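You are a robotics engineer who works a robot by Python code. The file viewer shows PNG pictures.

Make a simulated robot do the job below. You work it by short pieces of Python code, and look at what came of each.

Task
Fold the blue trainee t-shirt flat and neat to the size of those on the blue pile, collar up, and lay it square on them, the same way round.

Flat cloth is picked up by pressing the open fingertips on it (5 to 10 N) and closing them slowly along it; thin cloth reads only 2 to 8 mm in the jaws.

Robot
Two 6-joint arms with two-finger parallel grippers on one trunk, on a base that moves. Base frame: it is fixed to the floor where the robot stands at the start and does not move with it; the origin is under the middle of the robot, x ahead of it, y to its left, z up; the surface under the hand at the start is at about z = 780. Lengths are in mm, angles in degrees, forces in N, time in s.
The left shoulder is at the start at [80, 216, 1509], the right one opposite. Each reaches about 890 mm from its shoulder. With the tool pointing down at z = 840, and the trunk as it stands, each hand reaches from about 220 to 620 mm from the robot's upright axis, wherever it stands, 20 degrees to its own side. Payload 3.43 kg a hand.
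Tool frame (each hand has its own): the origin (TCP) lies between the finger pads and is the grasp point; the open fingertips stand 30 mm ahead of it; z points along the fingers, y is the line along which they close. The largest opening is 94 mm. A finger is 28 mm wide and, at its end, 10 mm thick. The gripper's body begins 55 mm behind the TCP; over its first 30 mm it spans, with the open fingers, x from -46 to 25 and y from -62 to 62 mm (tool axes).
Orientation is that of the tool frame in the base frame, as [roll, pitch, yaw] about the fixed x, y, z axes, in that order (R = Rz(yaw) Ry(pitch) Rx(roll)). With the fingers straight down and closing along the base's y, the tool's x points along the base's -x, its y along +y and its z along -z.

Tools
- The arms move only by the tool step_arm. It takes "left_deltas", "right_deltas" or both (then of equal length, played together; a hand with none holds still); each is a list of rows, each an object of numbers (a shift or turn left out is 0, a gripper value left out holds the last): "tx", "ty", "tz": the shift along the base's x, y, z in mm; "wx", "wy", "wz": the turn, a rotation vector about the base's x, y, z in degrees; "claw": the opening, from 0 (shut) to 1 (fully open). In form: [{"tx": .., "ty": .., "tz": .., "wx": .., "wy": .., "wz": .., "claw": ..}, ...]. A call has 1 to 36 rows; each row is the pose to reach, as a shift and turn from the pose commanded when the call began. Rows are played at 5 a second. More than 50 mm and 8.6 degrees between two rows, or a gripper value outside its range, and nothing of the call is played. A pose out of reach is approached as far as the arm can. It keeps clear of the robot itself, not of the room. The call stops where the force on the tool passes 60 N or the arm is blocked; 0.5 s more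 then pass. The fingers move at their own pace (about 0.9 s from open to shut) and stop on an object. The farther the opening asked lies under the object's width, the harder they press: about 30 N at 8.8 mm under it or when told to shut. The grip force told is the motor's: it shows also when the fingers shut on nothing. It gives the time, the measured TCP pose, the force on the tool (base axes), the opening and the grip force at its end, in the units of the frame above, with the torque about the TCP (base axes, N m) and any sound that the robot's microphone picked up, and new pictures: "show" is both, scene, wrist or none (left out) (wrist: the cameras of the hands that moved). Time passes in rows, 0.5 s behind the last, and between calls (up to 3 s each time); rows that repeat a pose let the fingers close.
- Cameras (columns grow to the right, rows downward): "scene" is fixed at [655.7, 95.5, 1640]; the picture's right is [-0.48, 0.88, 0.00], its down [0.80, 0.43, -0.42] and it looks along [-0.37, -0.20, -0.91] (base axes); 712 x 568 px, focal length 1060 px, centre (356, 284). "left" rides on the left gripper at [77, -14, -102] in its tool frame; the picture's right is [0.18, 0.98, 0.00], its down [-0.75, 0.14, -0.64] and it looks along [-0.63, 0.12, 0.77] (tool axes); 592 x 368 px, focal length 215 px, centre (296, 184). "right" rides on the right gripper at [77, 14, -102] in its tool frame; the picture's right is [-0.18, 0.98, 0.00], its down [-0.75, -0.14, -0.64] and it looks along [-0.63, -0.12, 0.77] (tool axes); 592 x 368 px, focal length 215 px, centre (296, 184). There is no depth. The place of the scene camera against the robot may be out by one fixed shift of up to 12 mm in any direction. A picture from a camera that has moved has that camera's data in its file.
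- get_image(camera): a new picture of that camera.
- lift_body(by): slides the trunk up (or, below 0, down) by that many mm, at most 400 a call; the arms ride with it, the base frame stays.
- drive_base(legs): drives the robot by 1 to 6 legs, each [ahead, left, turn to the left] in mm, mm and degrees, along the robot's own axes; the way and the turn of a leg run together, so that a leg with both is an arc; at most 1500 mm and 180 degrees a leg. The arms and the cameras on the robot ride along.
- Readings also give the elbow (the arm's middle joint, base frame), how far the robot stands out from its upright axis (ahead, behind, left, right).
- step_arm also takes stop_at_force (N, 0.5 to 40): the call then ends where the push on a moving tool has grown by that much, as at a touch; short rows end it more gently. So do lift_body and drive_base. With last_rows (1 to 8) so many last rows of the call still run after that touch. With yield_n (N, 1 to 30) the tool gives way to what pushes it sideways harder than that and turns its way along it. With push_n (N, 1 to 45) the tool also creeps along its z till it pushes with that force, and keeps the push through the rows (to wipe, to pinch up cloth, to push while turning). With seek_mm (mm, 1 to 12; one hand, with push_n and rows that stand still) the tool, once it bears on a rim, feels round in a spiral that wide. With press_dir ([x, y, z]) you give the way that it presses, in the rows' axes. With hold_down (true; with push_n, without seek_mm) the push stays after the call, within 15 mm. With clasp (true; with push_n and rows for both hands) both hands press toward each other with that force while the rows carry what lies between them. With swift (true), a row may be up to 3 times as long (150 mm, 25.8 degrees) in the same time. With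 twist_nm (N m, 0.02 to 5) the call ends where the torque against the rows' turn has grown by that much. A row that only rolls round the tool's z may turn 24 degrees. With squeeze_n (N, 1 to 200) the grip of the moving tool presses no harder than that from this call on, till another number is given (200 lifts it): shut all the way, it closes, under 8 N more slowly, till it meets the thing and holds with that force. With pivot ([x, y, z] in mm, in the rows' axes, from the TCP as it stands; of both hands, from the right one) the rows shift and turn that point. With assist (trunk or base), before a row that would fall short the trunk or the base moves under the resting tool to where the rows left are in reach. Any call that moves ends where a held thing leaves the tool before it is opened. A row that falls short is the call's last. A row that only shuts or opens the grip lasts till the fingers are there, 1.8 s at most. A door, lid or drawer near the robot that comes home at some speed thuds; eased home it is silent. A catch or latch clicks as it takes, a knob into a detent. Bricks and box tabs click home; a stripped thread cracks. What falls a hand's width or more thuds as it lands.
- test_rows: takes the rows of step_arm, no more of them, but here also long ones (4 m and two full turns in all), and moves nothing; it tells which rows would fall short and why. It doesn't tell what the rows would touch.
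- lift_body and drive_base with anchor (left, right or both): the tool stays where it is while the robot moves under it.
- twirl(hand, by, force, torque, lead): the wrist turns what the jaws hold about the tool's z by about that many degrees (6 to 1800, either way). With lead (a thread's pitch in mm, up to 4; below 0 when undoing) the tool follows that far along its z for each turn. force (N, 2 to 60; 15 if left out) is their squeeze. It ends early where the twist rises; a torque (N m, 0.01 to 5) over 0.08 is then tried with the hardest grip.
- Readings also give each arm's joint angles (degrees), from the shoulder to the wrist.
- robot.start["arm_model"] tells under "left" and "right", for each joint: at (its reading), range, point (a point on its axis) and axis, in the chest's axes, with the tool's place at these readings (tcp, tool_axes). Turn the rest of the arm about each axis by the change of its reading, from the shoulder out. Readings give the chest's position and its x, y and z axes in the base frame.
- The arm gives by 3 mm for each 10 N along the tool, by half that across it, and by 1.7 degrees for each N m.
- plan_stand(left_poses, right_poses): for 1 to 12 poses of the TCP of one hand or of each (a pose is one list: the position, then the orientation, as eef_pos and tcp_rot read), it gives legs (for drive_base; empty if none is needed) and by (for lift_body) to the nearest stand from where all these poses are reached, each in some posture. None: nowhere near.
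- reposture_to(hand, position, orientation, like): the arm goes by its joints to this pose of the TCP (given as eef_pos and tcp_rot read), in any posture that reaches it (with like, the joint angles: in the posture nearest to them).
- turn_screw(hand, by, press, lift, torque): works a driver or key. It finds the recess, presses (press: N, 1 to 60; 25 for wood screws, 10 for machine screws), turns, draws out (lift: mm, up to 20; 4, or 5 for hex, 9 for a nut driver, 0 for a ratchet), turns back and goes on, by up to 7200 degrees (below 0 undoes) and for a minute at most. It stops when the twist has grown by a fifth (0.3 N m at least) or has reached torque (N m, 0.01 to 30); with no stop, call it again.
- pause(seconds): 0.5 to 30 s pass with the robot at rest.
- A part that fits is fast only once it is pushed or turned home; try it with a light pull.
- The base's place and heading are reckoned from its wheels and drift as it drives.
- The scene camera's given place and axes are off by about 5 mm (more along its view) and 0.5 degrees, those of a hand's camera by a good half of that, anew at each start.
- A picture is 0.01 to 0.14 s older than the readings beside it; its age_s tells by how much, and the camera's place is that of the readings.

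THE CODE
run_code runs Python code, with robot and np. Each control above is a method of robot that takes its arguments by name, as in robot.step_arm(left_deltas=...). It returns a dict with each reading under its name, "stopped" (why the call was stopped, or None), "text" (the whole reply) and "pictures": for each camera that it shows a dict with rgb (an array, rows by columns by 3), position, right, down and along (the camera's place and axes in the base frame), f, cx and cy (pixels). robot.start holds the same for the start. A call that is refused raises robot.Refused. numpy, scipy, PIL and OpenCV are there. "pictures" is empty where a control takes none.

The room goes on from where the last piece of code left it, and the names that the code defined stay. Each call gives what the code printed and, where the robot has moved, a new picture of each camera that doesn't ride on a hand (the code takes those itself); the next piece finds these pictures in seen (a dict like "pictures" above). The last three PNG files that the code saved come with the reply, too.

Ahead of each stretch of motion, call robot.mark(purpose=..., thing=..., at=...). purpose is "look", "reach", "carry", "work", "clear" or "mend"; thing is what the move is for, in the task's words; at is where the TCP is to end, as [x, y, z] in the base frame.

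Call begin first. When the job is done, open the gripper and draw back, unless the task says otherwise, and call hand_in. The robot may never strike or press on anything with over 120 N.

Request:
begin()

```text
The code runs in /workdir/runs/start0.
time_s: 0.0
left_eef_pos: [536.7, 199.1, 1062.5]
left_tcp_rot: [-180.0, 0.0, 180.0]
left_contact_force: [0.0, 0.0, 0.0]
left_wrist_torque: [0.0, 0.0, 0.0]
left_gripper_width: 93.9
left_finger_force: 0.1
left_joint angles: [-2.1, 18.5, 0.0, 94.7, 0.0, -113.2, 2.1]
left_elbow: [230.0, 210.0, 1177.0]
right_eef_pos: [523.4, -289.7, 1050.4]
right_tcp_rot: [180.0, 0.1, 180.0]
right_contact_force: [0.0, 0.0, 0.0]
right_wrist_torque: [0.0, 0.0, 0.0]
right_gripper_width: 93.9
right_finger_force: 0.0
right_joint angles: [9.5, 16.8, 0.0, 94.9, 0.0, -111.7, -9.5]
right_elbow: [218.0, -239.0, 1172.0]
trunk travel left (down, up): [-840.0, 0.0]
robot x, y, heading: [-2.4, -0.9, 0.2]
stands out: [580.0, 330.0, 300.0, 350.0]
chest position: [0.4, -0.0, 1508.4]
chest axes: [[1.0, 0.0, -0.0002], [0.0, 1.0, 0.0], [0.0002, 0.0, 1.0]]
at 0 s; pictures: scene
```

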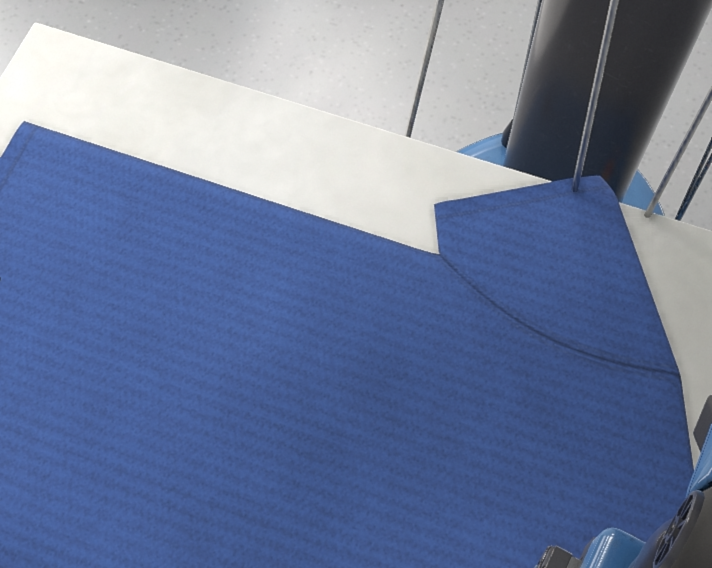

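```python
from PIL import Image
import json
print(robot.start.keys())
for k,v in robot.start.items():
    if k not in ('pictures','text'): print(k,v)
P={}
for c in ['scene','left','right']:
    r=robot.get_image(camera=c)
    p=r['pictures'][c]; P[c]=p
    print(c,{k:v for k,v in p.items() if k!='rgb'})
    im=Image.fromarray(p['rgb'])
    if c!='scene': im=im.resize((im.width*2,im.height*2),Image.LANCZOS)
    im.save(f'{c}0.png')
```

```text
dict_keys(['stopped', 'text', 'time_s', 'left_eef_pos', 'left_tcp_rot', 'left_contact_force', 'left_wrist_torque', 'left_gripper_width', 'left_finger_force', 'left_joint angles', 'left_elbow', 'right_eef_pos', 'right_tcp_rot', 'right_contact_force', 'right_wrist_torque', 'right_gripper_width', 'right_finger_force', 'right_joint angles', 'right_elbow', 'trunk travel left (down, up)', 'robot x, y, heading', 'stands out', 'chest position', 'chest axes', 'pictures', 'arm_model'])
stopped None
time_s 0.0
left_eef_pos [536.7, 199.1, 1062.5]
left_tcp_rot [-180.0, 0.0, 180.0]
left_contact_force [0.0, 0.0, 0.0]
left_wrist_torque [0.0, 0.0, 0.0]
left_gripper_width 93.9
left_finger_force 0.1
left_joint angles [-2.1, 18.5, 0.0, 94.7, 0.0, -113.2, 2.1]
left_elbow [230.0, 210.0, 1177.0]
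right_eef_pos [523.4, -289.7, 1050.4]
right_tcp_rot [180.0, 0.1, 180.0]
right_contact_force [0.0, 0.0, 0.0]
right_wrist_torque [0.0, 0.0, 0.0]
right_gripper_width 93.9
right_finger_force 0.0
right_joint angles [9.5, 16.8, 0.0, 94.9, 0.0, -111.7, -9.5]
right_elbow [218.0, -239.0, 1172.0]
trunk travel left (down, up) [-840.0, 0.0]
robot x, y, heading [-2.4, -0.9, 0.2]
stands out [580.0, 330.0, 300.0, 350.0]
chest position [0.4, -0.0, 1508.4]
chest axes [[1.0, 0.0, -0.0002], [0.0, 1.0, 0.0], [0.0002, 0.0, 1.0]]
arm_model {'left': {'at': [-2.07, 18.51, 0.0, 94.72, -0.01, -113.18, 2.06], 'range': [[-107.0, 107.0], [-66.0, 124.0], [0.0, 0.0], [2.0, 147.0], [-164.0, 164.0], [-115.0, 115.0], [-172.0, 172.0]], 'point': [[79.6, 215.7, 102.1], [79.6, 215.7, 0.2], [114.1, 214.4, -102.9], [229.7, 210.2, -331.7], [337.7, 206.3, -325.6], [536.0, 199.2, -240.4], [536.0, 199.2, -310.4]], 'axis': [[-0.0002, 0.0, 1.0], [-0.0361, -0.9993, 0.0], [0.0, 0.0, 0.0], [-0.0361, -0.9993, 0.0], [-0.9183, 0.0332, -0.3945], [-0.036, -0.9994, -0.0001], [-0.001, -0.0001, 1.0]], 'slides': [False, False, False, False, False, False, False], 'tcp': [536.1, 199.2, -445.4], 'tool_axes': [[-1.0, 0.0002, -0.001], [0.0002, 1.0, 0.0001], [0.001, 0.0001, -1.0]]}, 'right': {'at': [9.48, 16.82, 0.0, 94.93, -0.02, -111.67, -9.5], 'range': [[-107.0, 107.0], [-66.0, 124.0], [0.0, 0.0], [2.0, 147.0], [-164.0, 164.0], [-115.0, 115.0], [-172.0, 172.0]], 'point': [[79.6, -215.6, 102.1], [79.6, -215.6, 0.2], [110.7, -220.8, -103.8], [218.1, -238.7, -336.0], [324.7, -256.5, -332.6], [522.5, -289.6, -252.6], [522.6, -289.6, -322.6]], 'axis': [[0.0002, 0.0, -1.0], [-0.1647, -0.9863, 0.0], [0.0, 0.0, 0.0], [-0.1647, -0.9863, 0.0], [0.916, -0.153, 0.3708], [-0.1649, -0.9863, 0.0003], [0.0017, -0.0006, -1.0]], 'slides': [False, False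, False, False, False, False, False], 'tcp': [522.9, -289.7, -457.6], 'tool_axes': [[-1.0, -0.0001, -0.0017], [-0.0001, 1.0, -0.0006], [0.0017, -0.0006, -1.0]]}}
scene {'position': array([ 655.7,   95.5, 1640. ]), 'right': array([-0.4775,  0.8786,  0.    ]), 'down': array([ 0.7956,  0.4323, -0.4245]), 'along': array([-0.373 , -0.2027, -0.9054]), 'f': 1059.9, 'cx': 356.0, 'cy': 284.0, 'age_s': 0.015}
left {'position': array([ 460.1,  183.8, 1164.3]), 'right': array([-1.825e-01,  9.832e-01,  1.000e-04]), 'down': array([0.7541, 0.1399, 0.6417]), 'along': array([ 0.6309,  0.1173, -0.767 ]), 'f': 214.6, 'cx': 296.0, 'cy': 184.0, 'age_s': 0.015}
right {'position': array([ 446.1, -276.2, 1152.4]), 'right': array([ 1.853e-01,  9.827e-01, -6.000e-04]), 'down': array([ 0.7531, -0.1416,  0.6424]), 'along': array([ 0.6312, -0.1194, -0.7664]), 'f': 214.6, 'cx': 296.0, 'cy': 184.0, 'age_s': 0.016}
at 0 s; pictures: scene0.png, left0.png, right0.png
```

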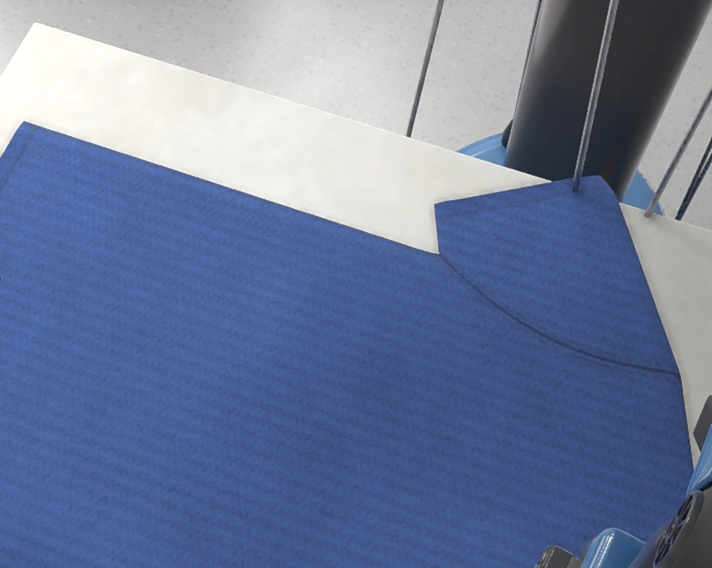

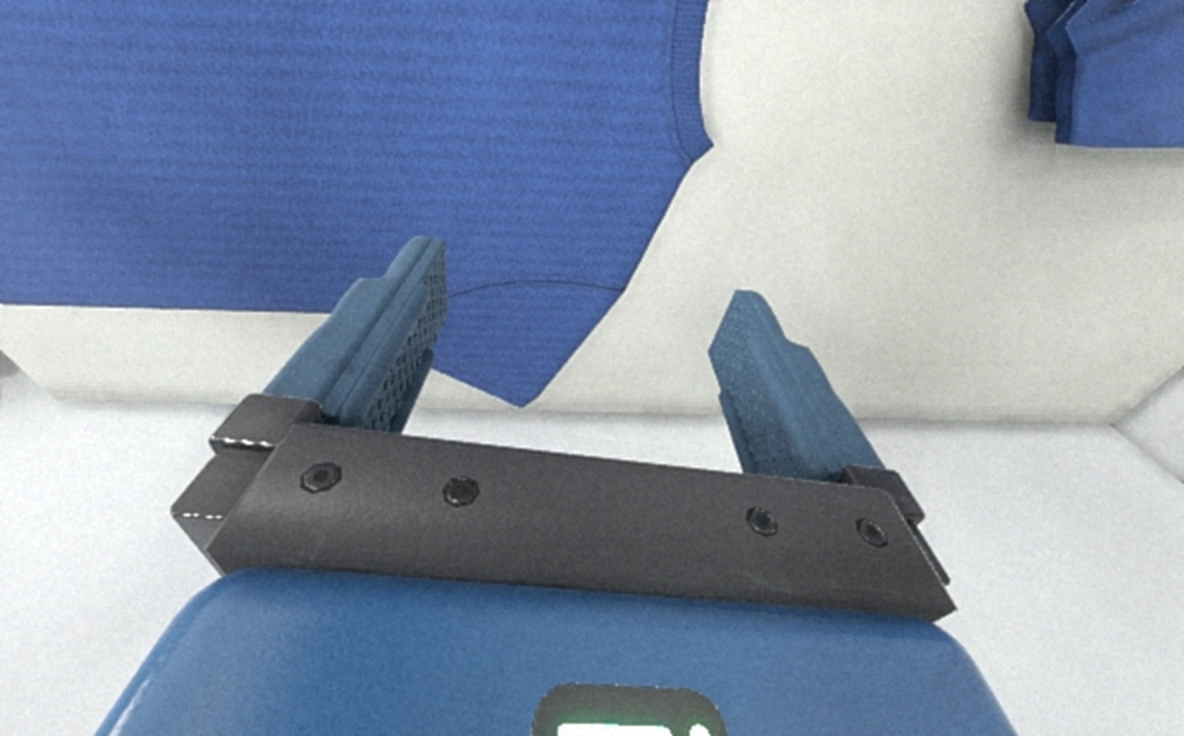

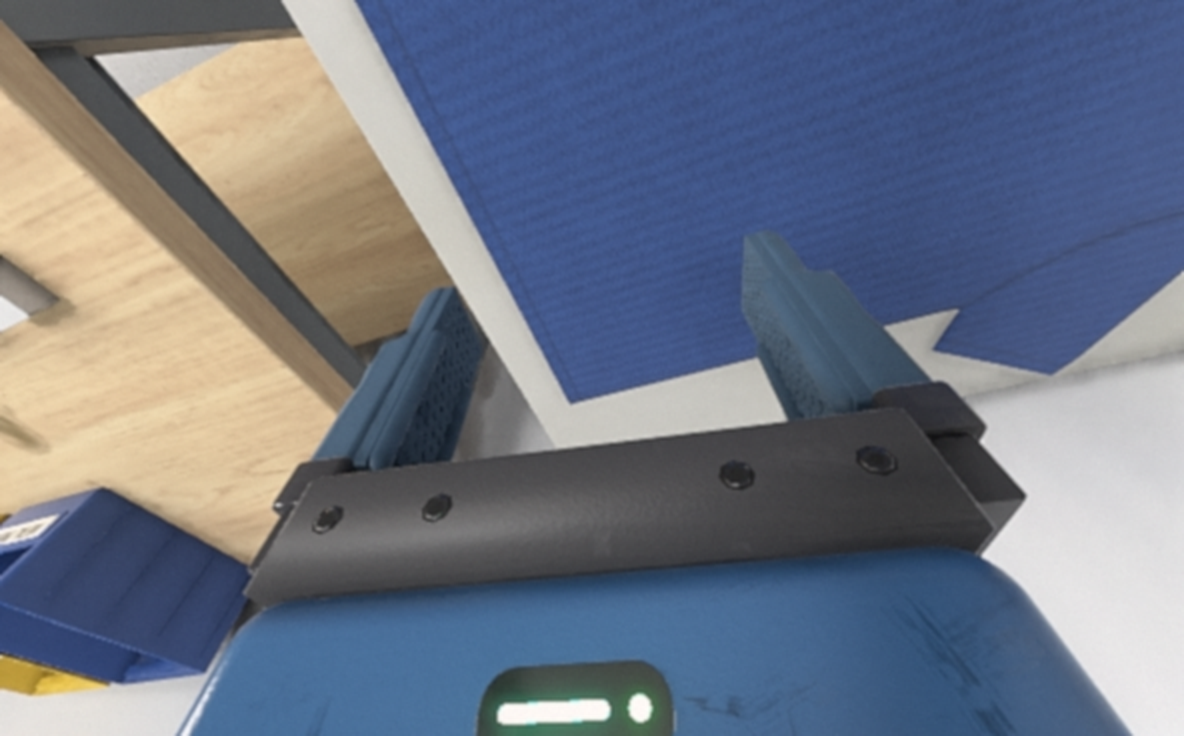

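```python
import cv2
from PIL import ImageDraw
def ray(p,u,v):
    d=np.array(p['along'])+np.array(p['right'])*(u-p['cx'])/p['f']+np.array(p['down'])*(v-p['cy'])/p['f']
    return d
def bp(p,u,v,z=780):
    d=ray(p,u,v); o=np.array(p['position']); t=(z-o[2])/d[2]
    return o+t*d
def proj(p,X):
    X=np.asarray(X,float)-np.array(p['position'])
    a=X@np.array(p['along'])
    return np.stack([p['cx']+p['f']*(X@np.array(p['right']))/a,p['cy']+p['f']*(X@np.array(p['down']))/a],-1),a
def ortho(p,xr=(100,1200),yr=(-700,900),z=780,s=0.75,grid=100):
    # image: up = +x, left = +y
    W=int((yr[1]-yr[0])*s);H=int((xr[1]-xr[0])*s)
    yy=yr[1]-(np.arange(W)+.5)/s; xx=xr[1]-(np.arange(H)+.5)/s
    Y,X=np.meshgrid(yy,xx)
    uv,a=proj(p,np.stack([X,Y,np.full_like(X,z)],-1))
    uv[a<=1]=-10
    im=cv2.remap(p['rgb'],uv[...,0].astype('f4'),uv[...,1].astype('f4'),cv2.INTER_CUBIC)
    im=Image.fromarray(im); d=ImageDraw.Draw(im,'RGBA')
    if grid:
        for x in range(int(np.ceil(xr[0]/grid)*grid),int(xr[1]),grid):
            r=(xr[1]-x)*s; d.line([(0,r),(W,r)],fill=(255,0,0,80)); d.text((2,r),str(x),fill=(255,60,0,255))
        for y in range(int(np.ceil(yr[0]/grid)*grid),int(yr[1]),grid):
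            c=(yr[1]-y)*s; d.line([(c,0),(c,H)],fill=(255,0,0,80)); d.text((c+2,2),str(y),fill=(255,60,0,255))
    return im
for c in P: ortho(P[c]).save(f'o_{c}.png')
for n,(u,v) in dict(hem_near=(24,122),armpit=(440,254),sl1=(435,204),sl2=(600,176),sh=(680,375),tabcorner=(35,23),tabedge=(712,230),neck=(692,470)).items(): print(n,bp(P['scene'],u,v).round())
for n,(u,v) in dict(neck=(713,146),sh=(624,291),sl=(524,406),edge=(0,304),tabfar=(1112,425),tabfar2=(55,399),pile=(1057,143)).items(): print(n,bp(P['left'],u/2,v/2).round())
for n,(u,v) in dict(hemfar=(571,403),armpit=(958,309),sl1=(934,349),sl2=(1053,374),hem=(357,0),tab=(283,0)).items(): print(n,bp(P['right'],u/2,v/2).round())
```

```text
hem_near [ 303. -461.  780.]
armpit [239. -44. 780.]
sl1 [194. -72. 780.]
sl2 [ 93.  51. 780.]
sh [244. 190. 780.]
tabcorner [ 200. -522.  780.]
tabedge [ 97. 164. 780.]
neck [318. 229. 780.]
neck [526. 296. 780.]
sh [670. 256. 780.]
sl [853. 170. 780.]
edge [ 803. -377.  780.]
tabfar [748. 932. 780.]
tabfar2 [ 947. -404.  780.]
pile [473. 570. 780.]
hemfar [ 803. -370.  780.]
armpit [745.  45. 780.]
sl1 [795.  37. 780.]
sl2 [859. 183. 780.]
hem [ 413. -428.  780.]
tab [ 404. -476.  780.]
at 0 s; pictures: o_scene.png, o_left.png, o_right.png
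```

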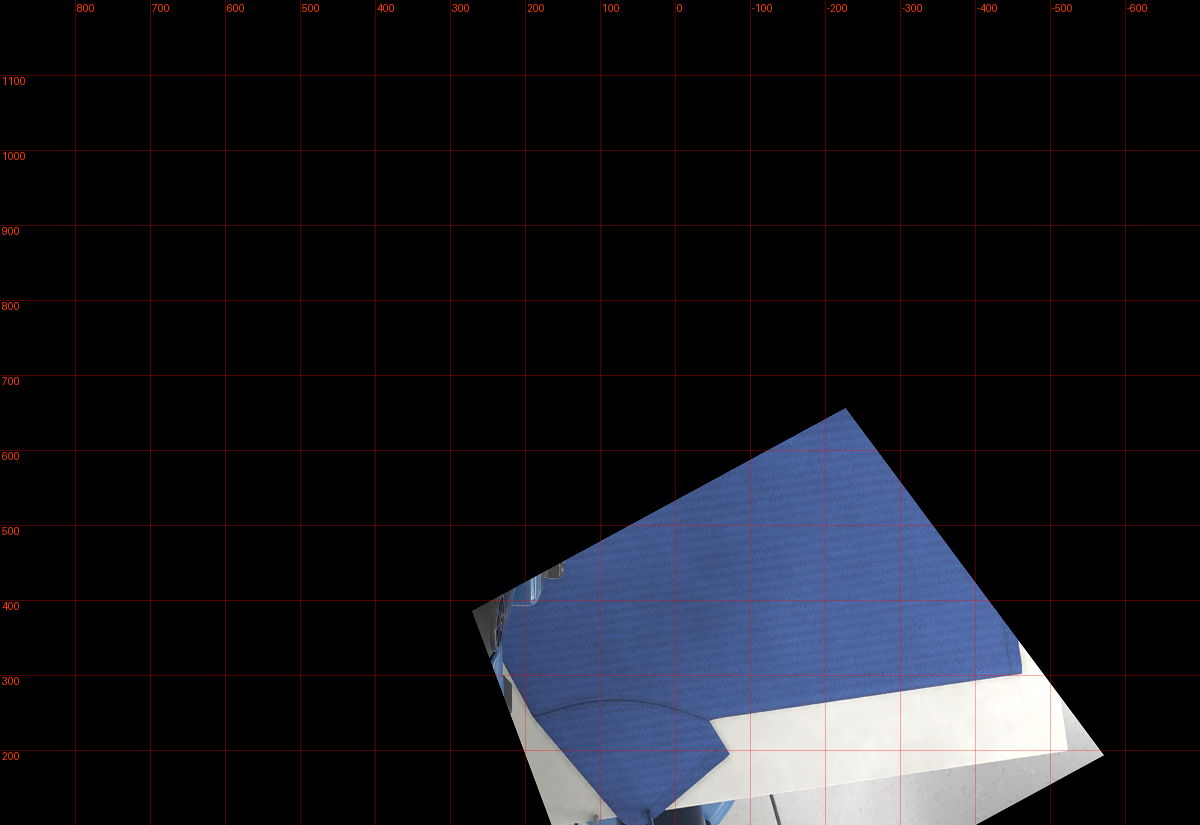

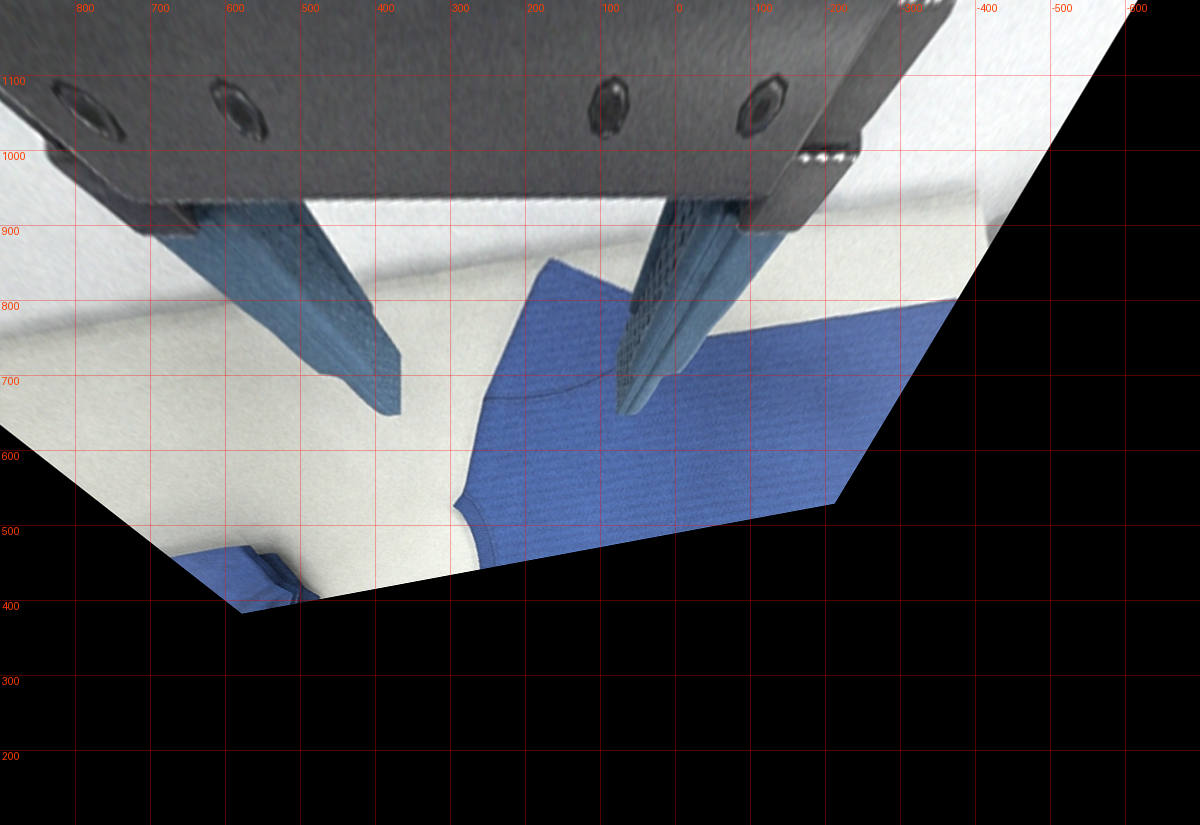

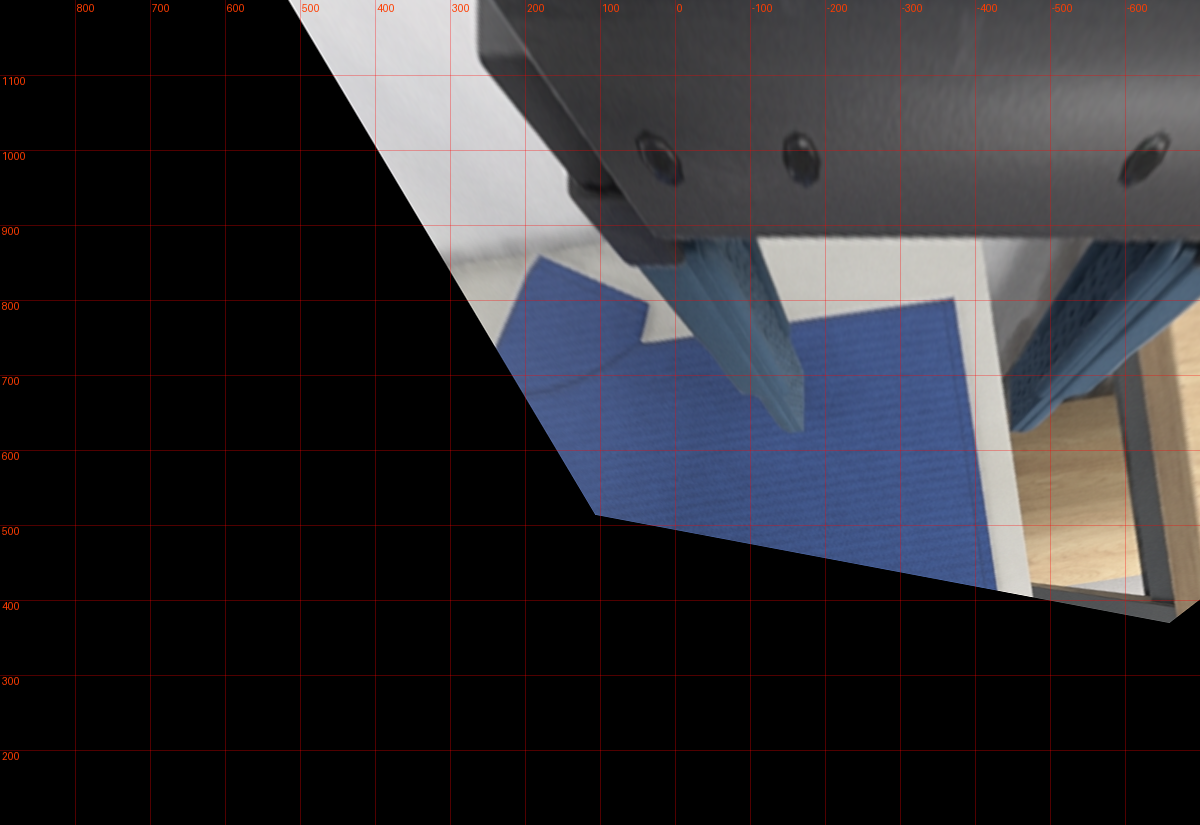

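```python
from scipy.spatial.transform import Rotation as Rot
Image.fromarray(P['scene']['rgb']).crop((400,0,712,260)).resize((1248,1040),Image.LANCZOS).save('z1.png')
Image.fromarray(P['left']['rgb']).crop((300,0,592,130)).resize((1168,520),Image.LANCZOS).save('z2.png')
r=robot.test_rows(left_deltas=[dict(tx=-190,ty=250,tz=20,wz=75)])
print(r['text'])
for pos in [[790,150,810],[770,-330,810],[740,150,810]]:
    print(pos, robot.plan_stand(left_poses=[pos+[180,0,180]]) if pos[1]>0 else robot.plan_stand(right_poses=[pos+[180,0,180]]))
```

```text
left hand would fall short: row 1 (row 1: joint 5 at its end (1 is at the shoulder); short by 268.0 mm and 64.0 degrees; no clear posture reaches the last pose from here; it does with the base -200.0 mm ahead and 0.0 to the left; it does with the tool turned by [-4.0, -14.0, 0.0] degrees about the base axes; with assist the robot looks for a place from which the rows are in reach)
[790, 150, 810] {'stopped': None, 'text': 'legs: None\nby: None', 'legs': None, 'by': None, 'pictures': {}}
[770, -330, 810] {'stopped': None, 'text': 'legs: [[0.0, -150.0, 0.0], [0.0, 0.0, 30.0]]\nby: -300.0', 'legs': [[0.0, -150.0, 0.0], [0.0, 0.0, 30.0]], 'by': -300.0, 'pictures': {}}
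[740, 150, 810] {'stopped': None, 'text': 'legs: [[0.0, -150.0, 0.0], [0.0, 0.0, -15.0]]\nby: -400.0', 'legs': [[0.0, -150.0, 0.0], [0.0, 0.0, -15.0]], 'by': -400.0, 'pictures': {}}
at 0 s; pictures: scene, z1.png, z2.png
```

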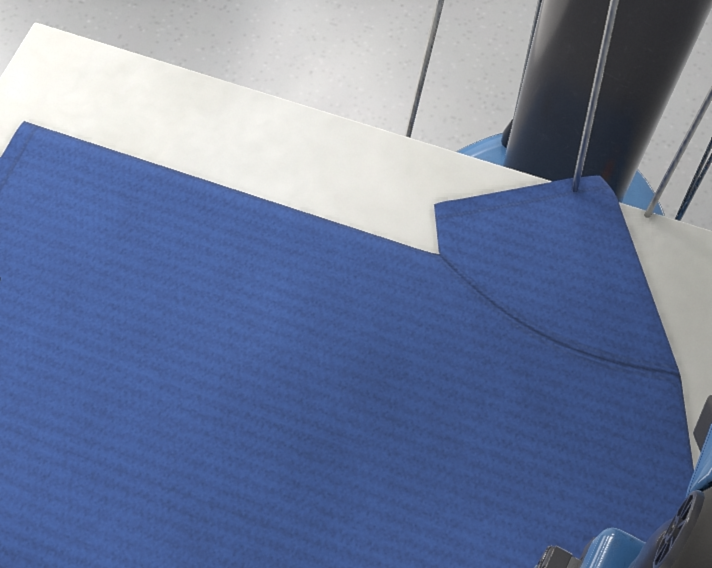

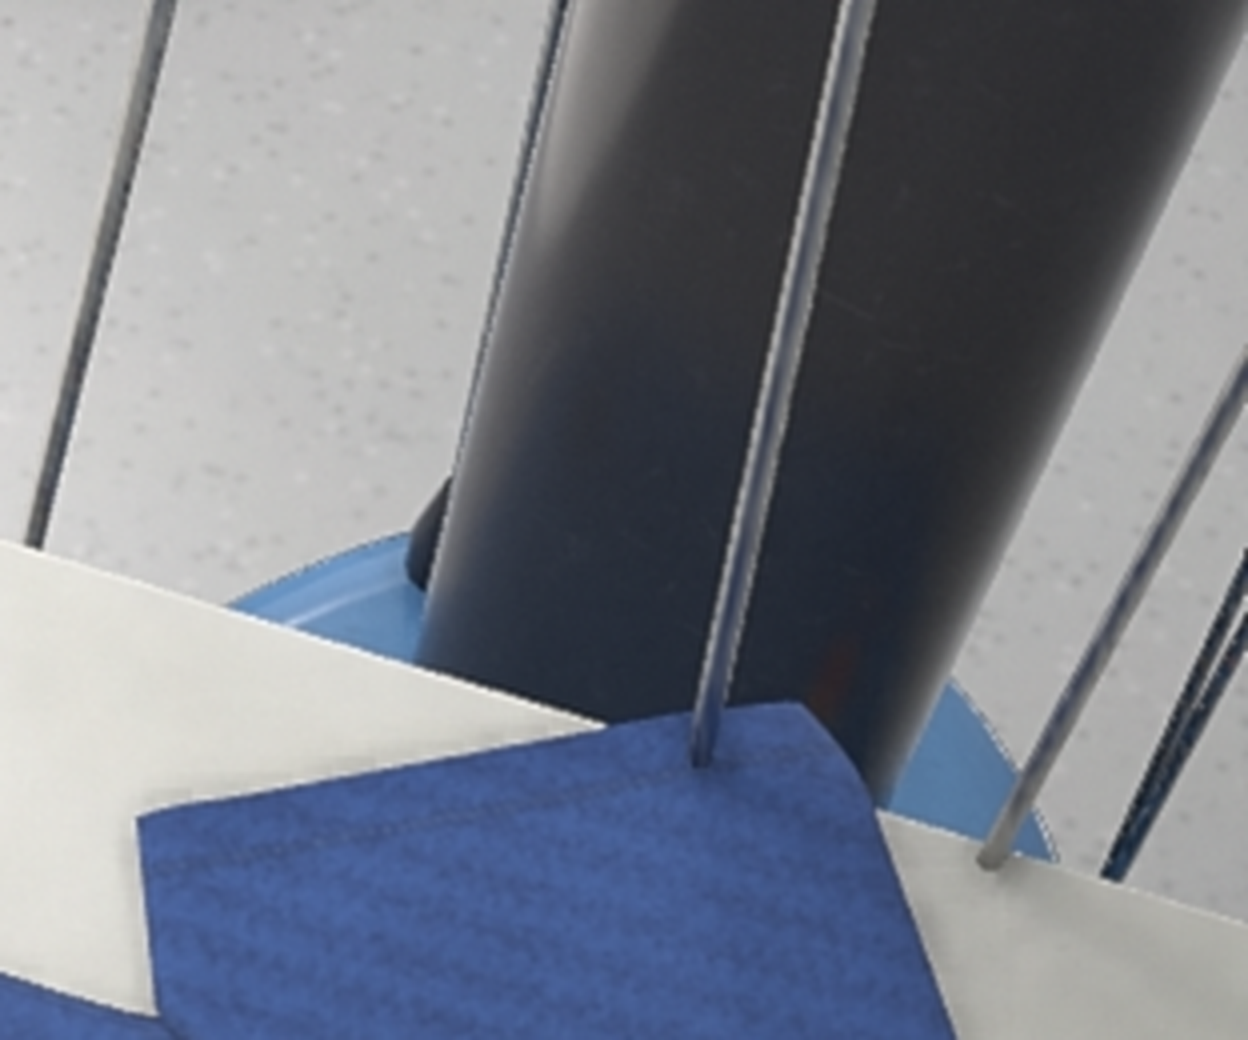

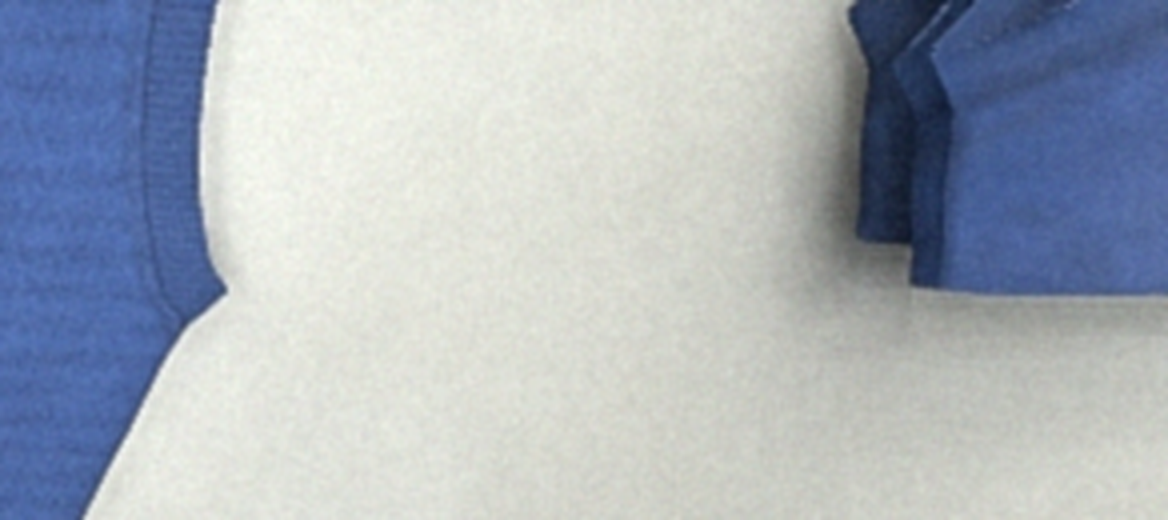

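```python
from scipy.optimize import least_squares
AM=robot.start['arm_model']
def rodr(a,t):
    a=np.array(a,float); n=np.linalg.norm(a)
    if n<1e-6: return np.eye(3)
    a=a/n; K=np.array([[0,-a[2],a[1]],[a[2],0,-a[0]],[-a[1],a[0],0]])
    return np.eye(3)+np.sin(t)*K+(1-np.cos(t))*K@K
def fk(h,q,pts=False):
    m=AM[h]; R=np.eye(3); t=np.zeros(3); J=[]
    for i in range(7):
        p=np.array(m['point'][i]); J.append(R@p+t)
        Ri=rodr(m['axis'][i],np.radians(q[i]-m['at'][i]))
        t=t+R@(p-Ri@p); R=R@Ri
    out=R@np.array(m['tcp'])+t, R@np.array(m['tool_axes']).T
    return out+(np.array(J),) if pts else out
IDX=[0,1,3,4,5,6]
def ik(h,pos,R,chest=(0.4,0,1508.4),head=0,q0=None):
    m=AM[h]; Rc=rodr([0,0,1],np.radians(head))
    p=Rc.T@(np.array(pos,float)-np.array(chest)); Rt=Rc.T@R
    rg=np.array(m['range'])[IDX]
    q0=np.array(m['at'] if q0 is None else q0,float)
    def full(x):
        q=np.zeros(7); q[IDX]=x; return q
    def res(x):
        a,b=fk(h,full(x)); return np.r_[a-p,200*Rot.from_matrix(b@Rt.T).as_rotvec()]
    s=least_squares(res,np.clip(q0[IDX],rg[:,0]+.1,rg[:,1]-.1),bounds=(rg[:,0],rg[:,1]),max_nfev=60)
    return full(s.x),np.linalg.norm(s.fun)
R0=np.diag([-1.,1,-1])
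def Rz(d): return rodr([0,0,1],np.radians(d))
def Ry(d): return rodr([0,1,0],np.radians(d))
def Rx(d): return rodr([1,0,0],np.radians(d))
for dz in [0,-100,-200,-300,-400,-500]:
    for tilt in [0,20,35]:
        ok=[x for x in range(100,960,20) if ik('left',[x,216,810],Ry(-tilt)@R0,chest=(0,0,1508+dz))[1]<1]
        print(dz,tilt,(min(ok),max(ok)) if ok else None)
for p,y in [([350,547,1000],75),([350,547,1030],75),([380,560,1040],80)]:
    print(p,ik('left',p,Rz(y)@R0))
```

```text
0 0 (100, 540)
0 20 (100, 600)
0 35 (100, 620)
-100 0 (100, 640)
-100 20 (100, 700)
-100 35 (100, 720)
-200 0 (100, 680)
-200 20 (140, 760)
-200 35 (180, 780)
-300 0 (600, 720)
-300 20 (320, 800)
-300 35 (340, 840)
-400 0 (700, 740)
-400 20 (600, 820)
-400 35 (440, 860)
-500 0 (740, 760)
-500 20 (720, 820)
-500 35 (620, 880)
[350, 547, 1000] (array([ 5.08352134e+01,  1.18477502e+01,  0.00000000e+00,  9.26148849e+01,
       -1.06995855e-02, -1.04465475e+02,  2.41670129e+01]), np.float64(1.9710572246905425e-13))
[350, 547, 1030] (array([ 5.08345608e+01,  1.27068392e+01,  0.00000000e+00,  9.69126362e+01,
       -1.12233949e-02, -1.09622315e+02,  2.41668593e+01]), np.float64(2.5545247491522494e-13))
[380, 560, 1040] (array([ 4.89459249e+01,  1.75956256e+01,  0.00000000e+00,  9.18159039e+01,
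       -1.09420977e-02, -1.09414659e+02,  3.10556150e+01]), np.float64(1.311639988900721e-13))
at 0 s; pictures: none, as the robot has not moved
```

```python
from scipy.spatial.transform import Slerp
from scipy.interpolate import PchipInterpolator
S=dict(robot.start)
def rpy2R(a): return Rot.from_euler('xyz',a,degrees=True).as_matrix()
def meas(h): return np.array(S[h+'_eef_pos'],float), rpy2R(S[h+'_tcp_rot'])
CMD={h:meas(h) for h in ('left','right')}
def brief(r):
    S.update({k:v for k,v in r.items() if k not in('pictures',)})
    print('t',r.get('time_s'),'stopped:',r.get('stopped'),'| base',r.get('robot x, y, heading'),'chest',r.get('chest position'))
    for h in ('left','right'):
        if h+'_eef_pos' in r: print(' ',h,r[h+'_eef_pos'],r[h+'_tcp_rot'],'F',r[h+'_contact_force'],'w',r[h+'_gripper_width'],'gf',r[h+'_finger_force'],'elb',r[h+'_elbow'],'q',r[h+'_joint angles'])
    known=set(robot.start.keys())
    ex={k:v for k,v in r.items() if k not in known}
    if ex: print('  extra',ex)
def torows(h,poses):
    p0,Rr=CMD[h]; rows=[]
    for ps in poses:
        p,R=ps[0],ps[1]
        d=np.array(p,float)-p0; w=np.degrees(Rot.from_matrix(R@Rr.T).as_rotvec())
        row=dict(tx=d[0],ty=d[1],tz=d[2],wx=w[0],wy=w[1],wz=w[2])
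        if len(ps)>2 and ps[2] is not None: row['claw']=float(ps[2])
        rows.append({k:float(v) for k,v in row.items()})
    return rows
def ease(n,k=0.6):
    t=np.arange(1,n+1)/n
    return (1-k)*t+k*(0.5-0.5*np.cos(np.pi*t))
def path(start,wps,n,claw=None,k=0.6):
    # smooth path through waypoints (pos,R), n rows
    W=[start]+list(wps)
    ps=np.array([w[0] for w in W],float); Rs=Rot.from_matrix(np.array([w[1] for w in W]))
    seg=[max(np.linalg.norm(ps[i+1]-ps[i]),5.8*np.degrees((Rs[i+1]*Rs[i].inv()).magnitude()),1e-3) for i in range(len(W)-1)]
    s=np.r_[0,np.cumsum(seg)]; s/=s[-1]
    t=np.clip(ease(n,k),0,1)
    pp=PchipInterpolator(s,ps)(t); rr=Slerp(s,Rs)(t).as_matrix()
    return [(pp[i],rr[i],claw) for i in range(n)]
def go(L=None,Rr=None,test=False,**kw):
    a={}
    if L is not None: a['left_deltas']=torows('left',L)
    if Rr is not None: a['right_deltas']=torows('right',Rr)
    if test:
        r=robot.test_rows(**a); print(r['text']); return r
    r=robot.step_arm(**a,**kw); brief(r)
    for h,X in (('left',L),('right',Rr)):
        if X is not None:
            CMD[h]=(np.array(X[-1][0],float),X[-1][1])
            if r['stopped'] or 'push_n' in kw or np.linalg.norm(meas(h)[0]-CMD[h][0])>4:
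                CMD[h]=meas(h); print('  (cmd reset to measured)',h)
    return r
def snap(c,name=None,k=2):
    p=robot.get_image(camera=c)['pictures'][c]
    if name:
        im=Image.fromarray(p['rgb'])
        if c!='scene': im=im.resize((im.width*k,im.height*k),Image.LANCZOS)
        im.save(name)
    return p
tgt=np.array([350,530,1060.])
L=path(CMD['left'],[(np.array([480,400,1062.]),Rz(42)@R0),(tgt,Rz(85)@R0)],14)
t=go(L,test=True)
```

```text
every row is in reach
at 0 s; pictures: scene
```

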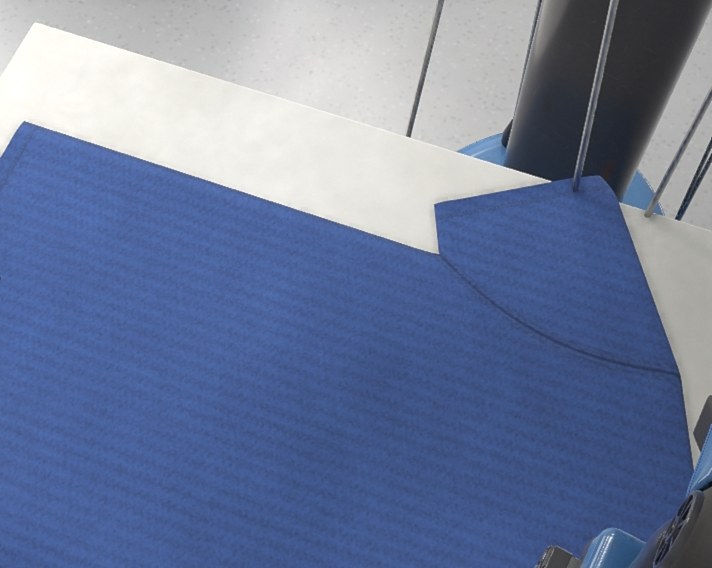

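```python
robot.mark(purpose='look',thing='blue pile',at=tgt.tolist())
L=path(CMD['left'],[(np.array([480,400,1062.]),Rz(42)@R0),(tgt,Rz(85)@R0)],15)
r=go(L)
P1=snap('left','l1.png')
ortho(P1,xr=(-50,800),yr=(350,1150),z=830,s=1.2,grid=50).save('o1.png')
```

```text
t 3.5 stopped: None | base [-2.4, -0.9, 0.2] chest [0.1, 0.1, 1508.4]
  left [349.9, 530.1, 1059.4] [-179.9, -0.2, -94.9] F [0.5, 0.0, -2.6] w 93.9 gf 0.0 elb [153.0, 301.0, 1162.0] q [49.5, 12.0, 0.0, 103.4, 0.2, -115.5, 35.8]
  right [523.5, -289.7, 1050.1] [180.0, 0.1, 180.0] F [0.0, -0.2, 0.2] w 93.9 gf 0.0 elb [219.0, -239.0, 1172.0] q [9.5, 16.9, 0.0, 94.8, 0.0, -111.6, -9.5]
  extra {"left joints allow a turn about the tool's z of": [200.0, -130.0]}
at 4 s; pictures: scene, l1.png, o1.png
```

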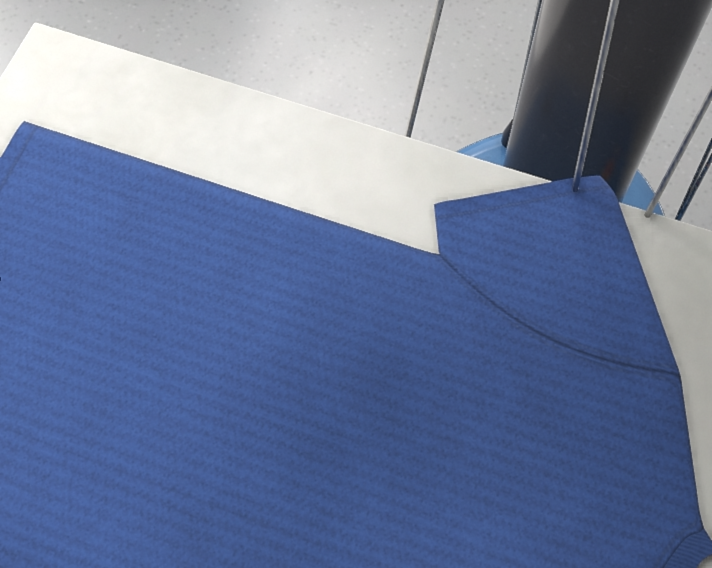

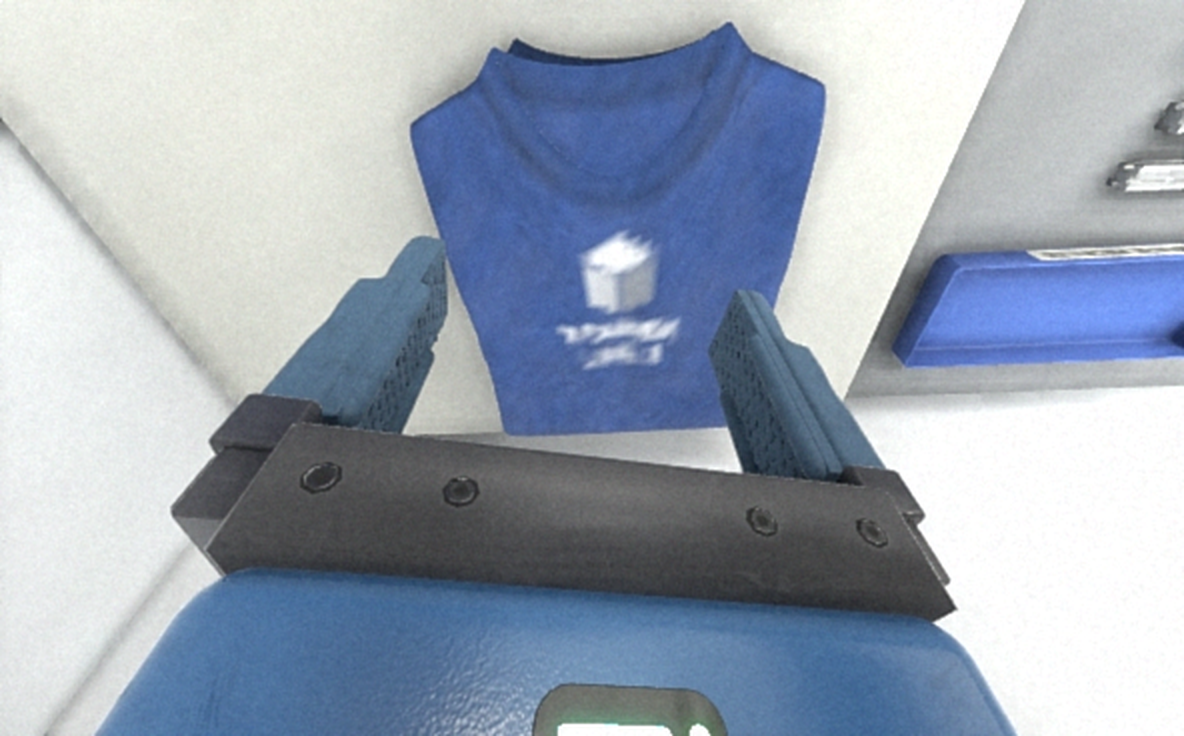

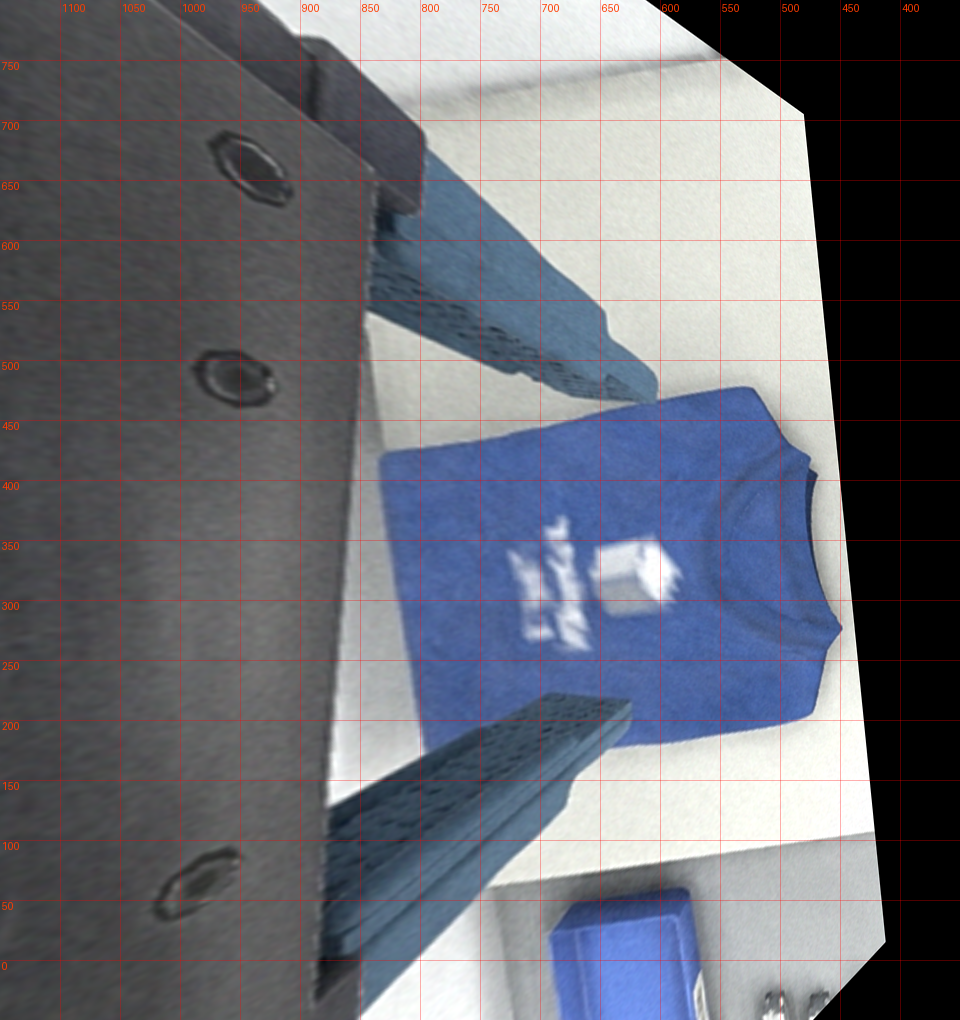

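```python
def tri(obs):
    A=np.zeros((3,3));b=np.zeros(3);ls=[]
    for p,u,v in obs:
        d=ray(p,u,v); d/=np.linalg.norm(d); M=np.eye(3)-np.outer(d,d); A+=M; b+=M@np.array(p['position']); ls.append((M,np.array(p['position'])))
    X=np.linalg.solve(A,b)
    return X.round(1),[round(float(np.linalg.norm(M@(X-o))),1) for M,o in ls]
print('shoulder',tri([(P['left'],535.7,71.7),(P1,411/2,125/2)]))
print('neck',tri([(P['left'],533.2,14),(P1,495/2,48/2)]))
Image.fromarray(P['left']['rgb']).crop((492,0,592,90)).resize((1000,900),Image.BICUBIC).point(lambda v:min(255,int(v*1.6))).save('z1.png')
Image.fromarray(P1['rgb']).crop((190,0,430,230)).resize((1200,1150),Image.BICUBIC).save('z2.png')
print('table edge near',bp(P1,1025/2,0),bp(P1,847/2,398/2))
print('table far',bp(P1,0,118/2),bp(P1,240/2,400/2),'left',bp(P1,420/2,434/2),bp(P1,500/2,432/2))
```

```text
shoulder (array([470.8, 520.2, 840.5]), [1.3, 1.3])
neck (array([416.5, 474.6, 825.7]), [1.1, 1.1])
table edge near [ 68.61272331 416.89703187 780.        ] [ 11.33020715 783.84094077 780.        ]
table far [811.40847767 560.47990246 780.        ] [754.42127698 861.0975078  780.        ] left [543.23453667 902.97102978 780.        ] [437.48272803 888.49554869 780.        ]
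at 4 s; pictures: z1.png, z2.png
```

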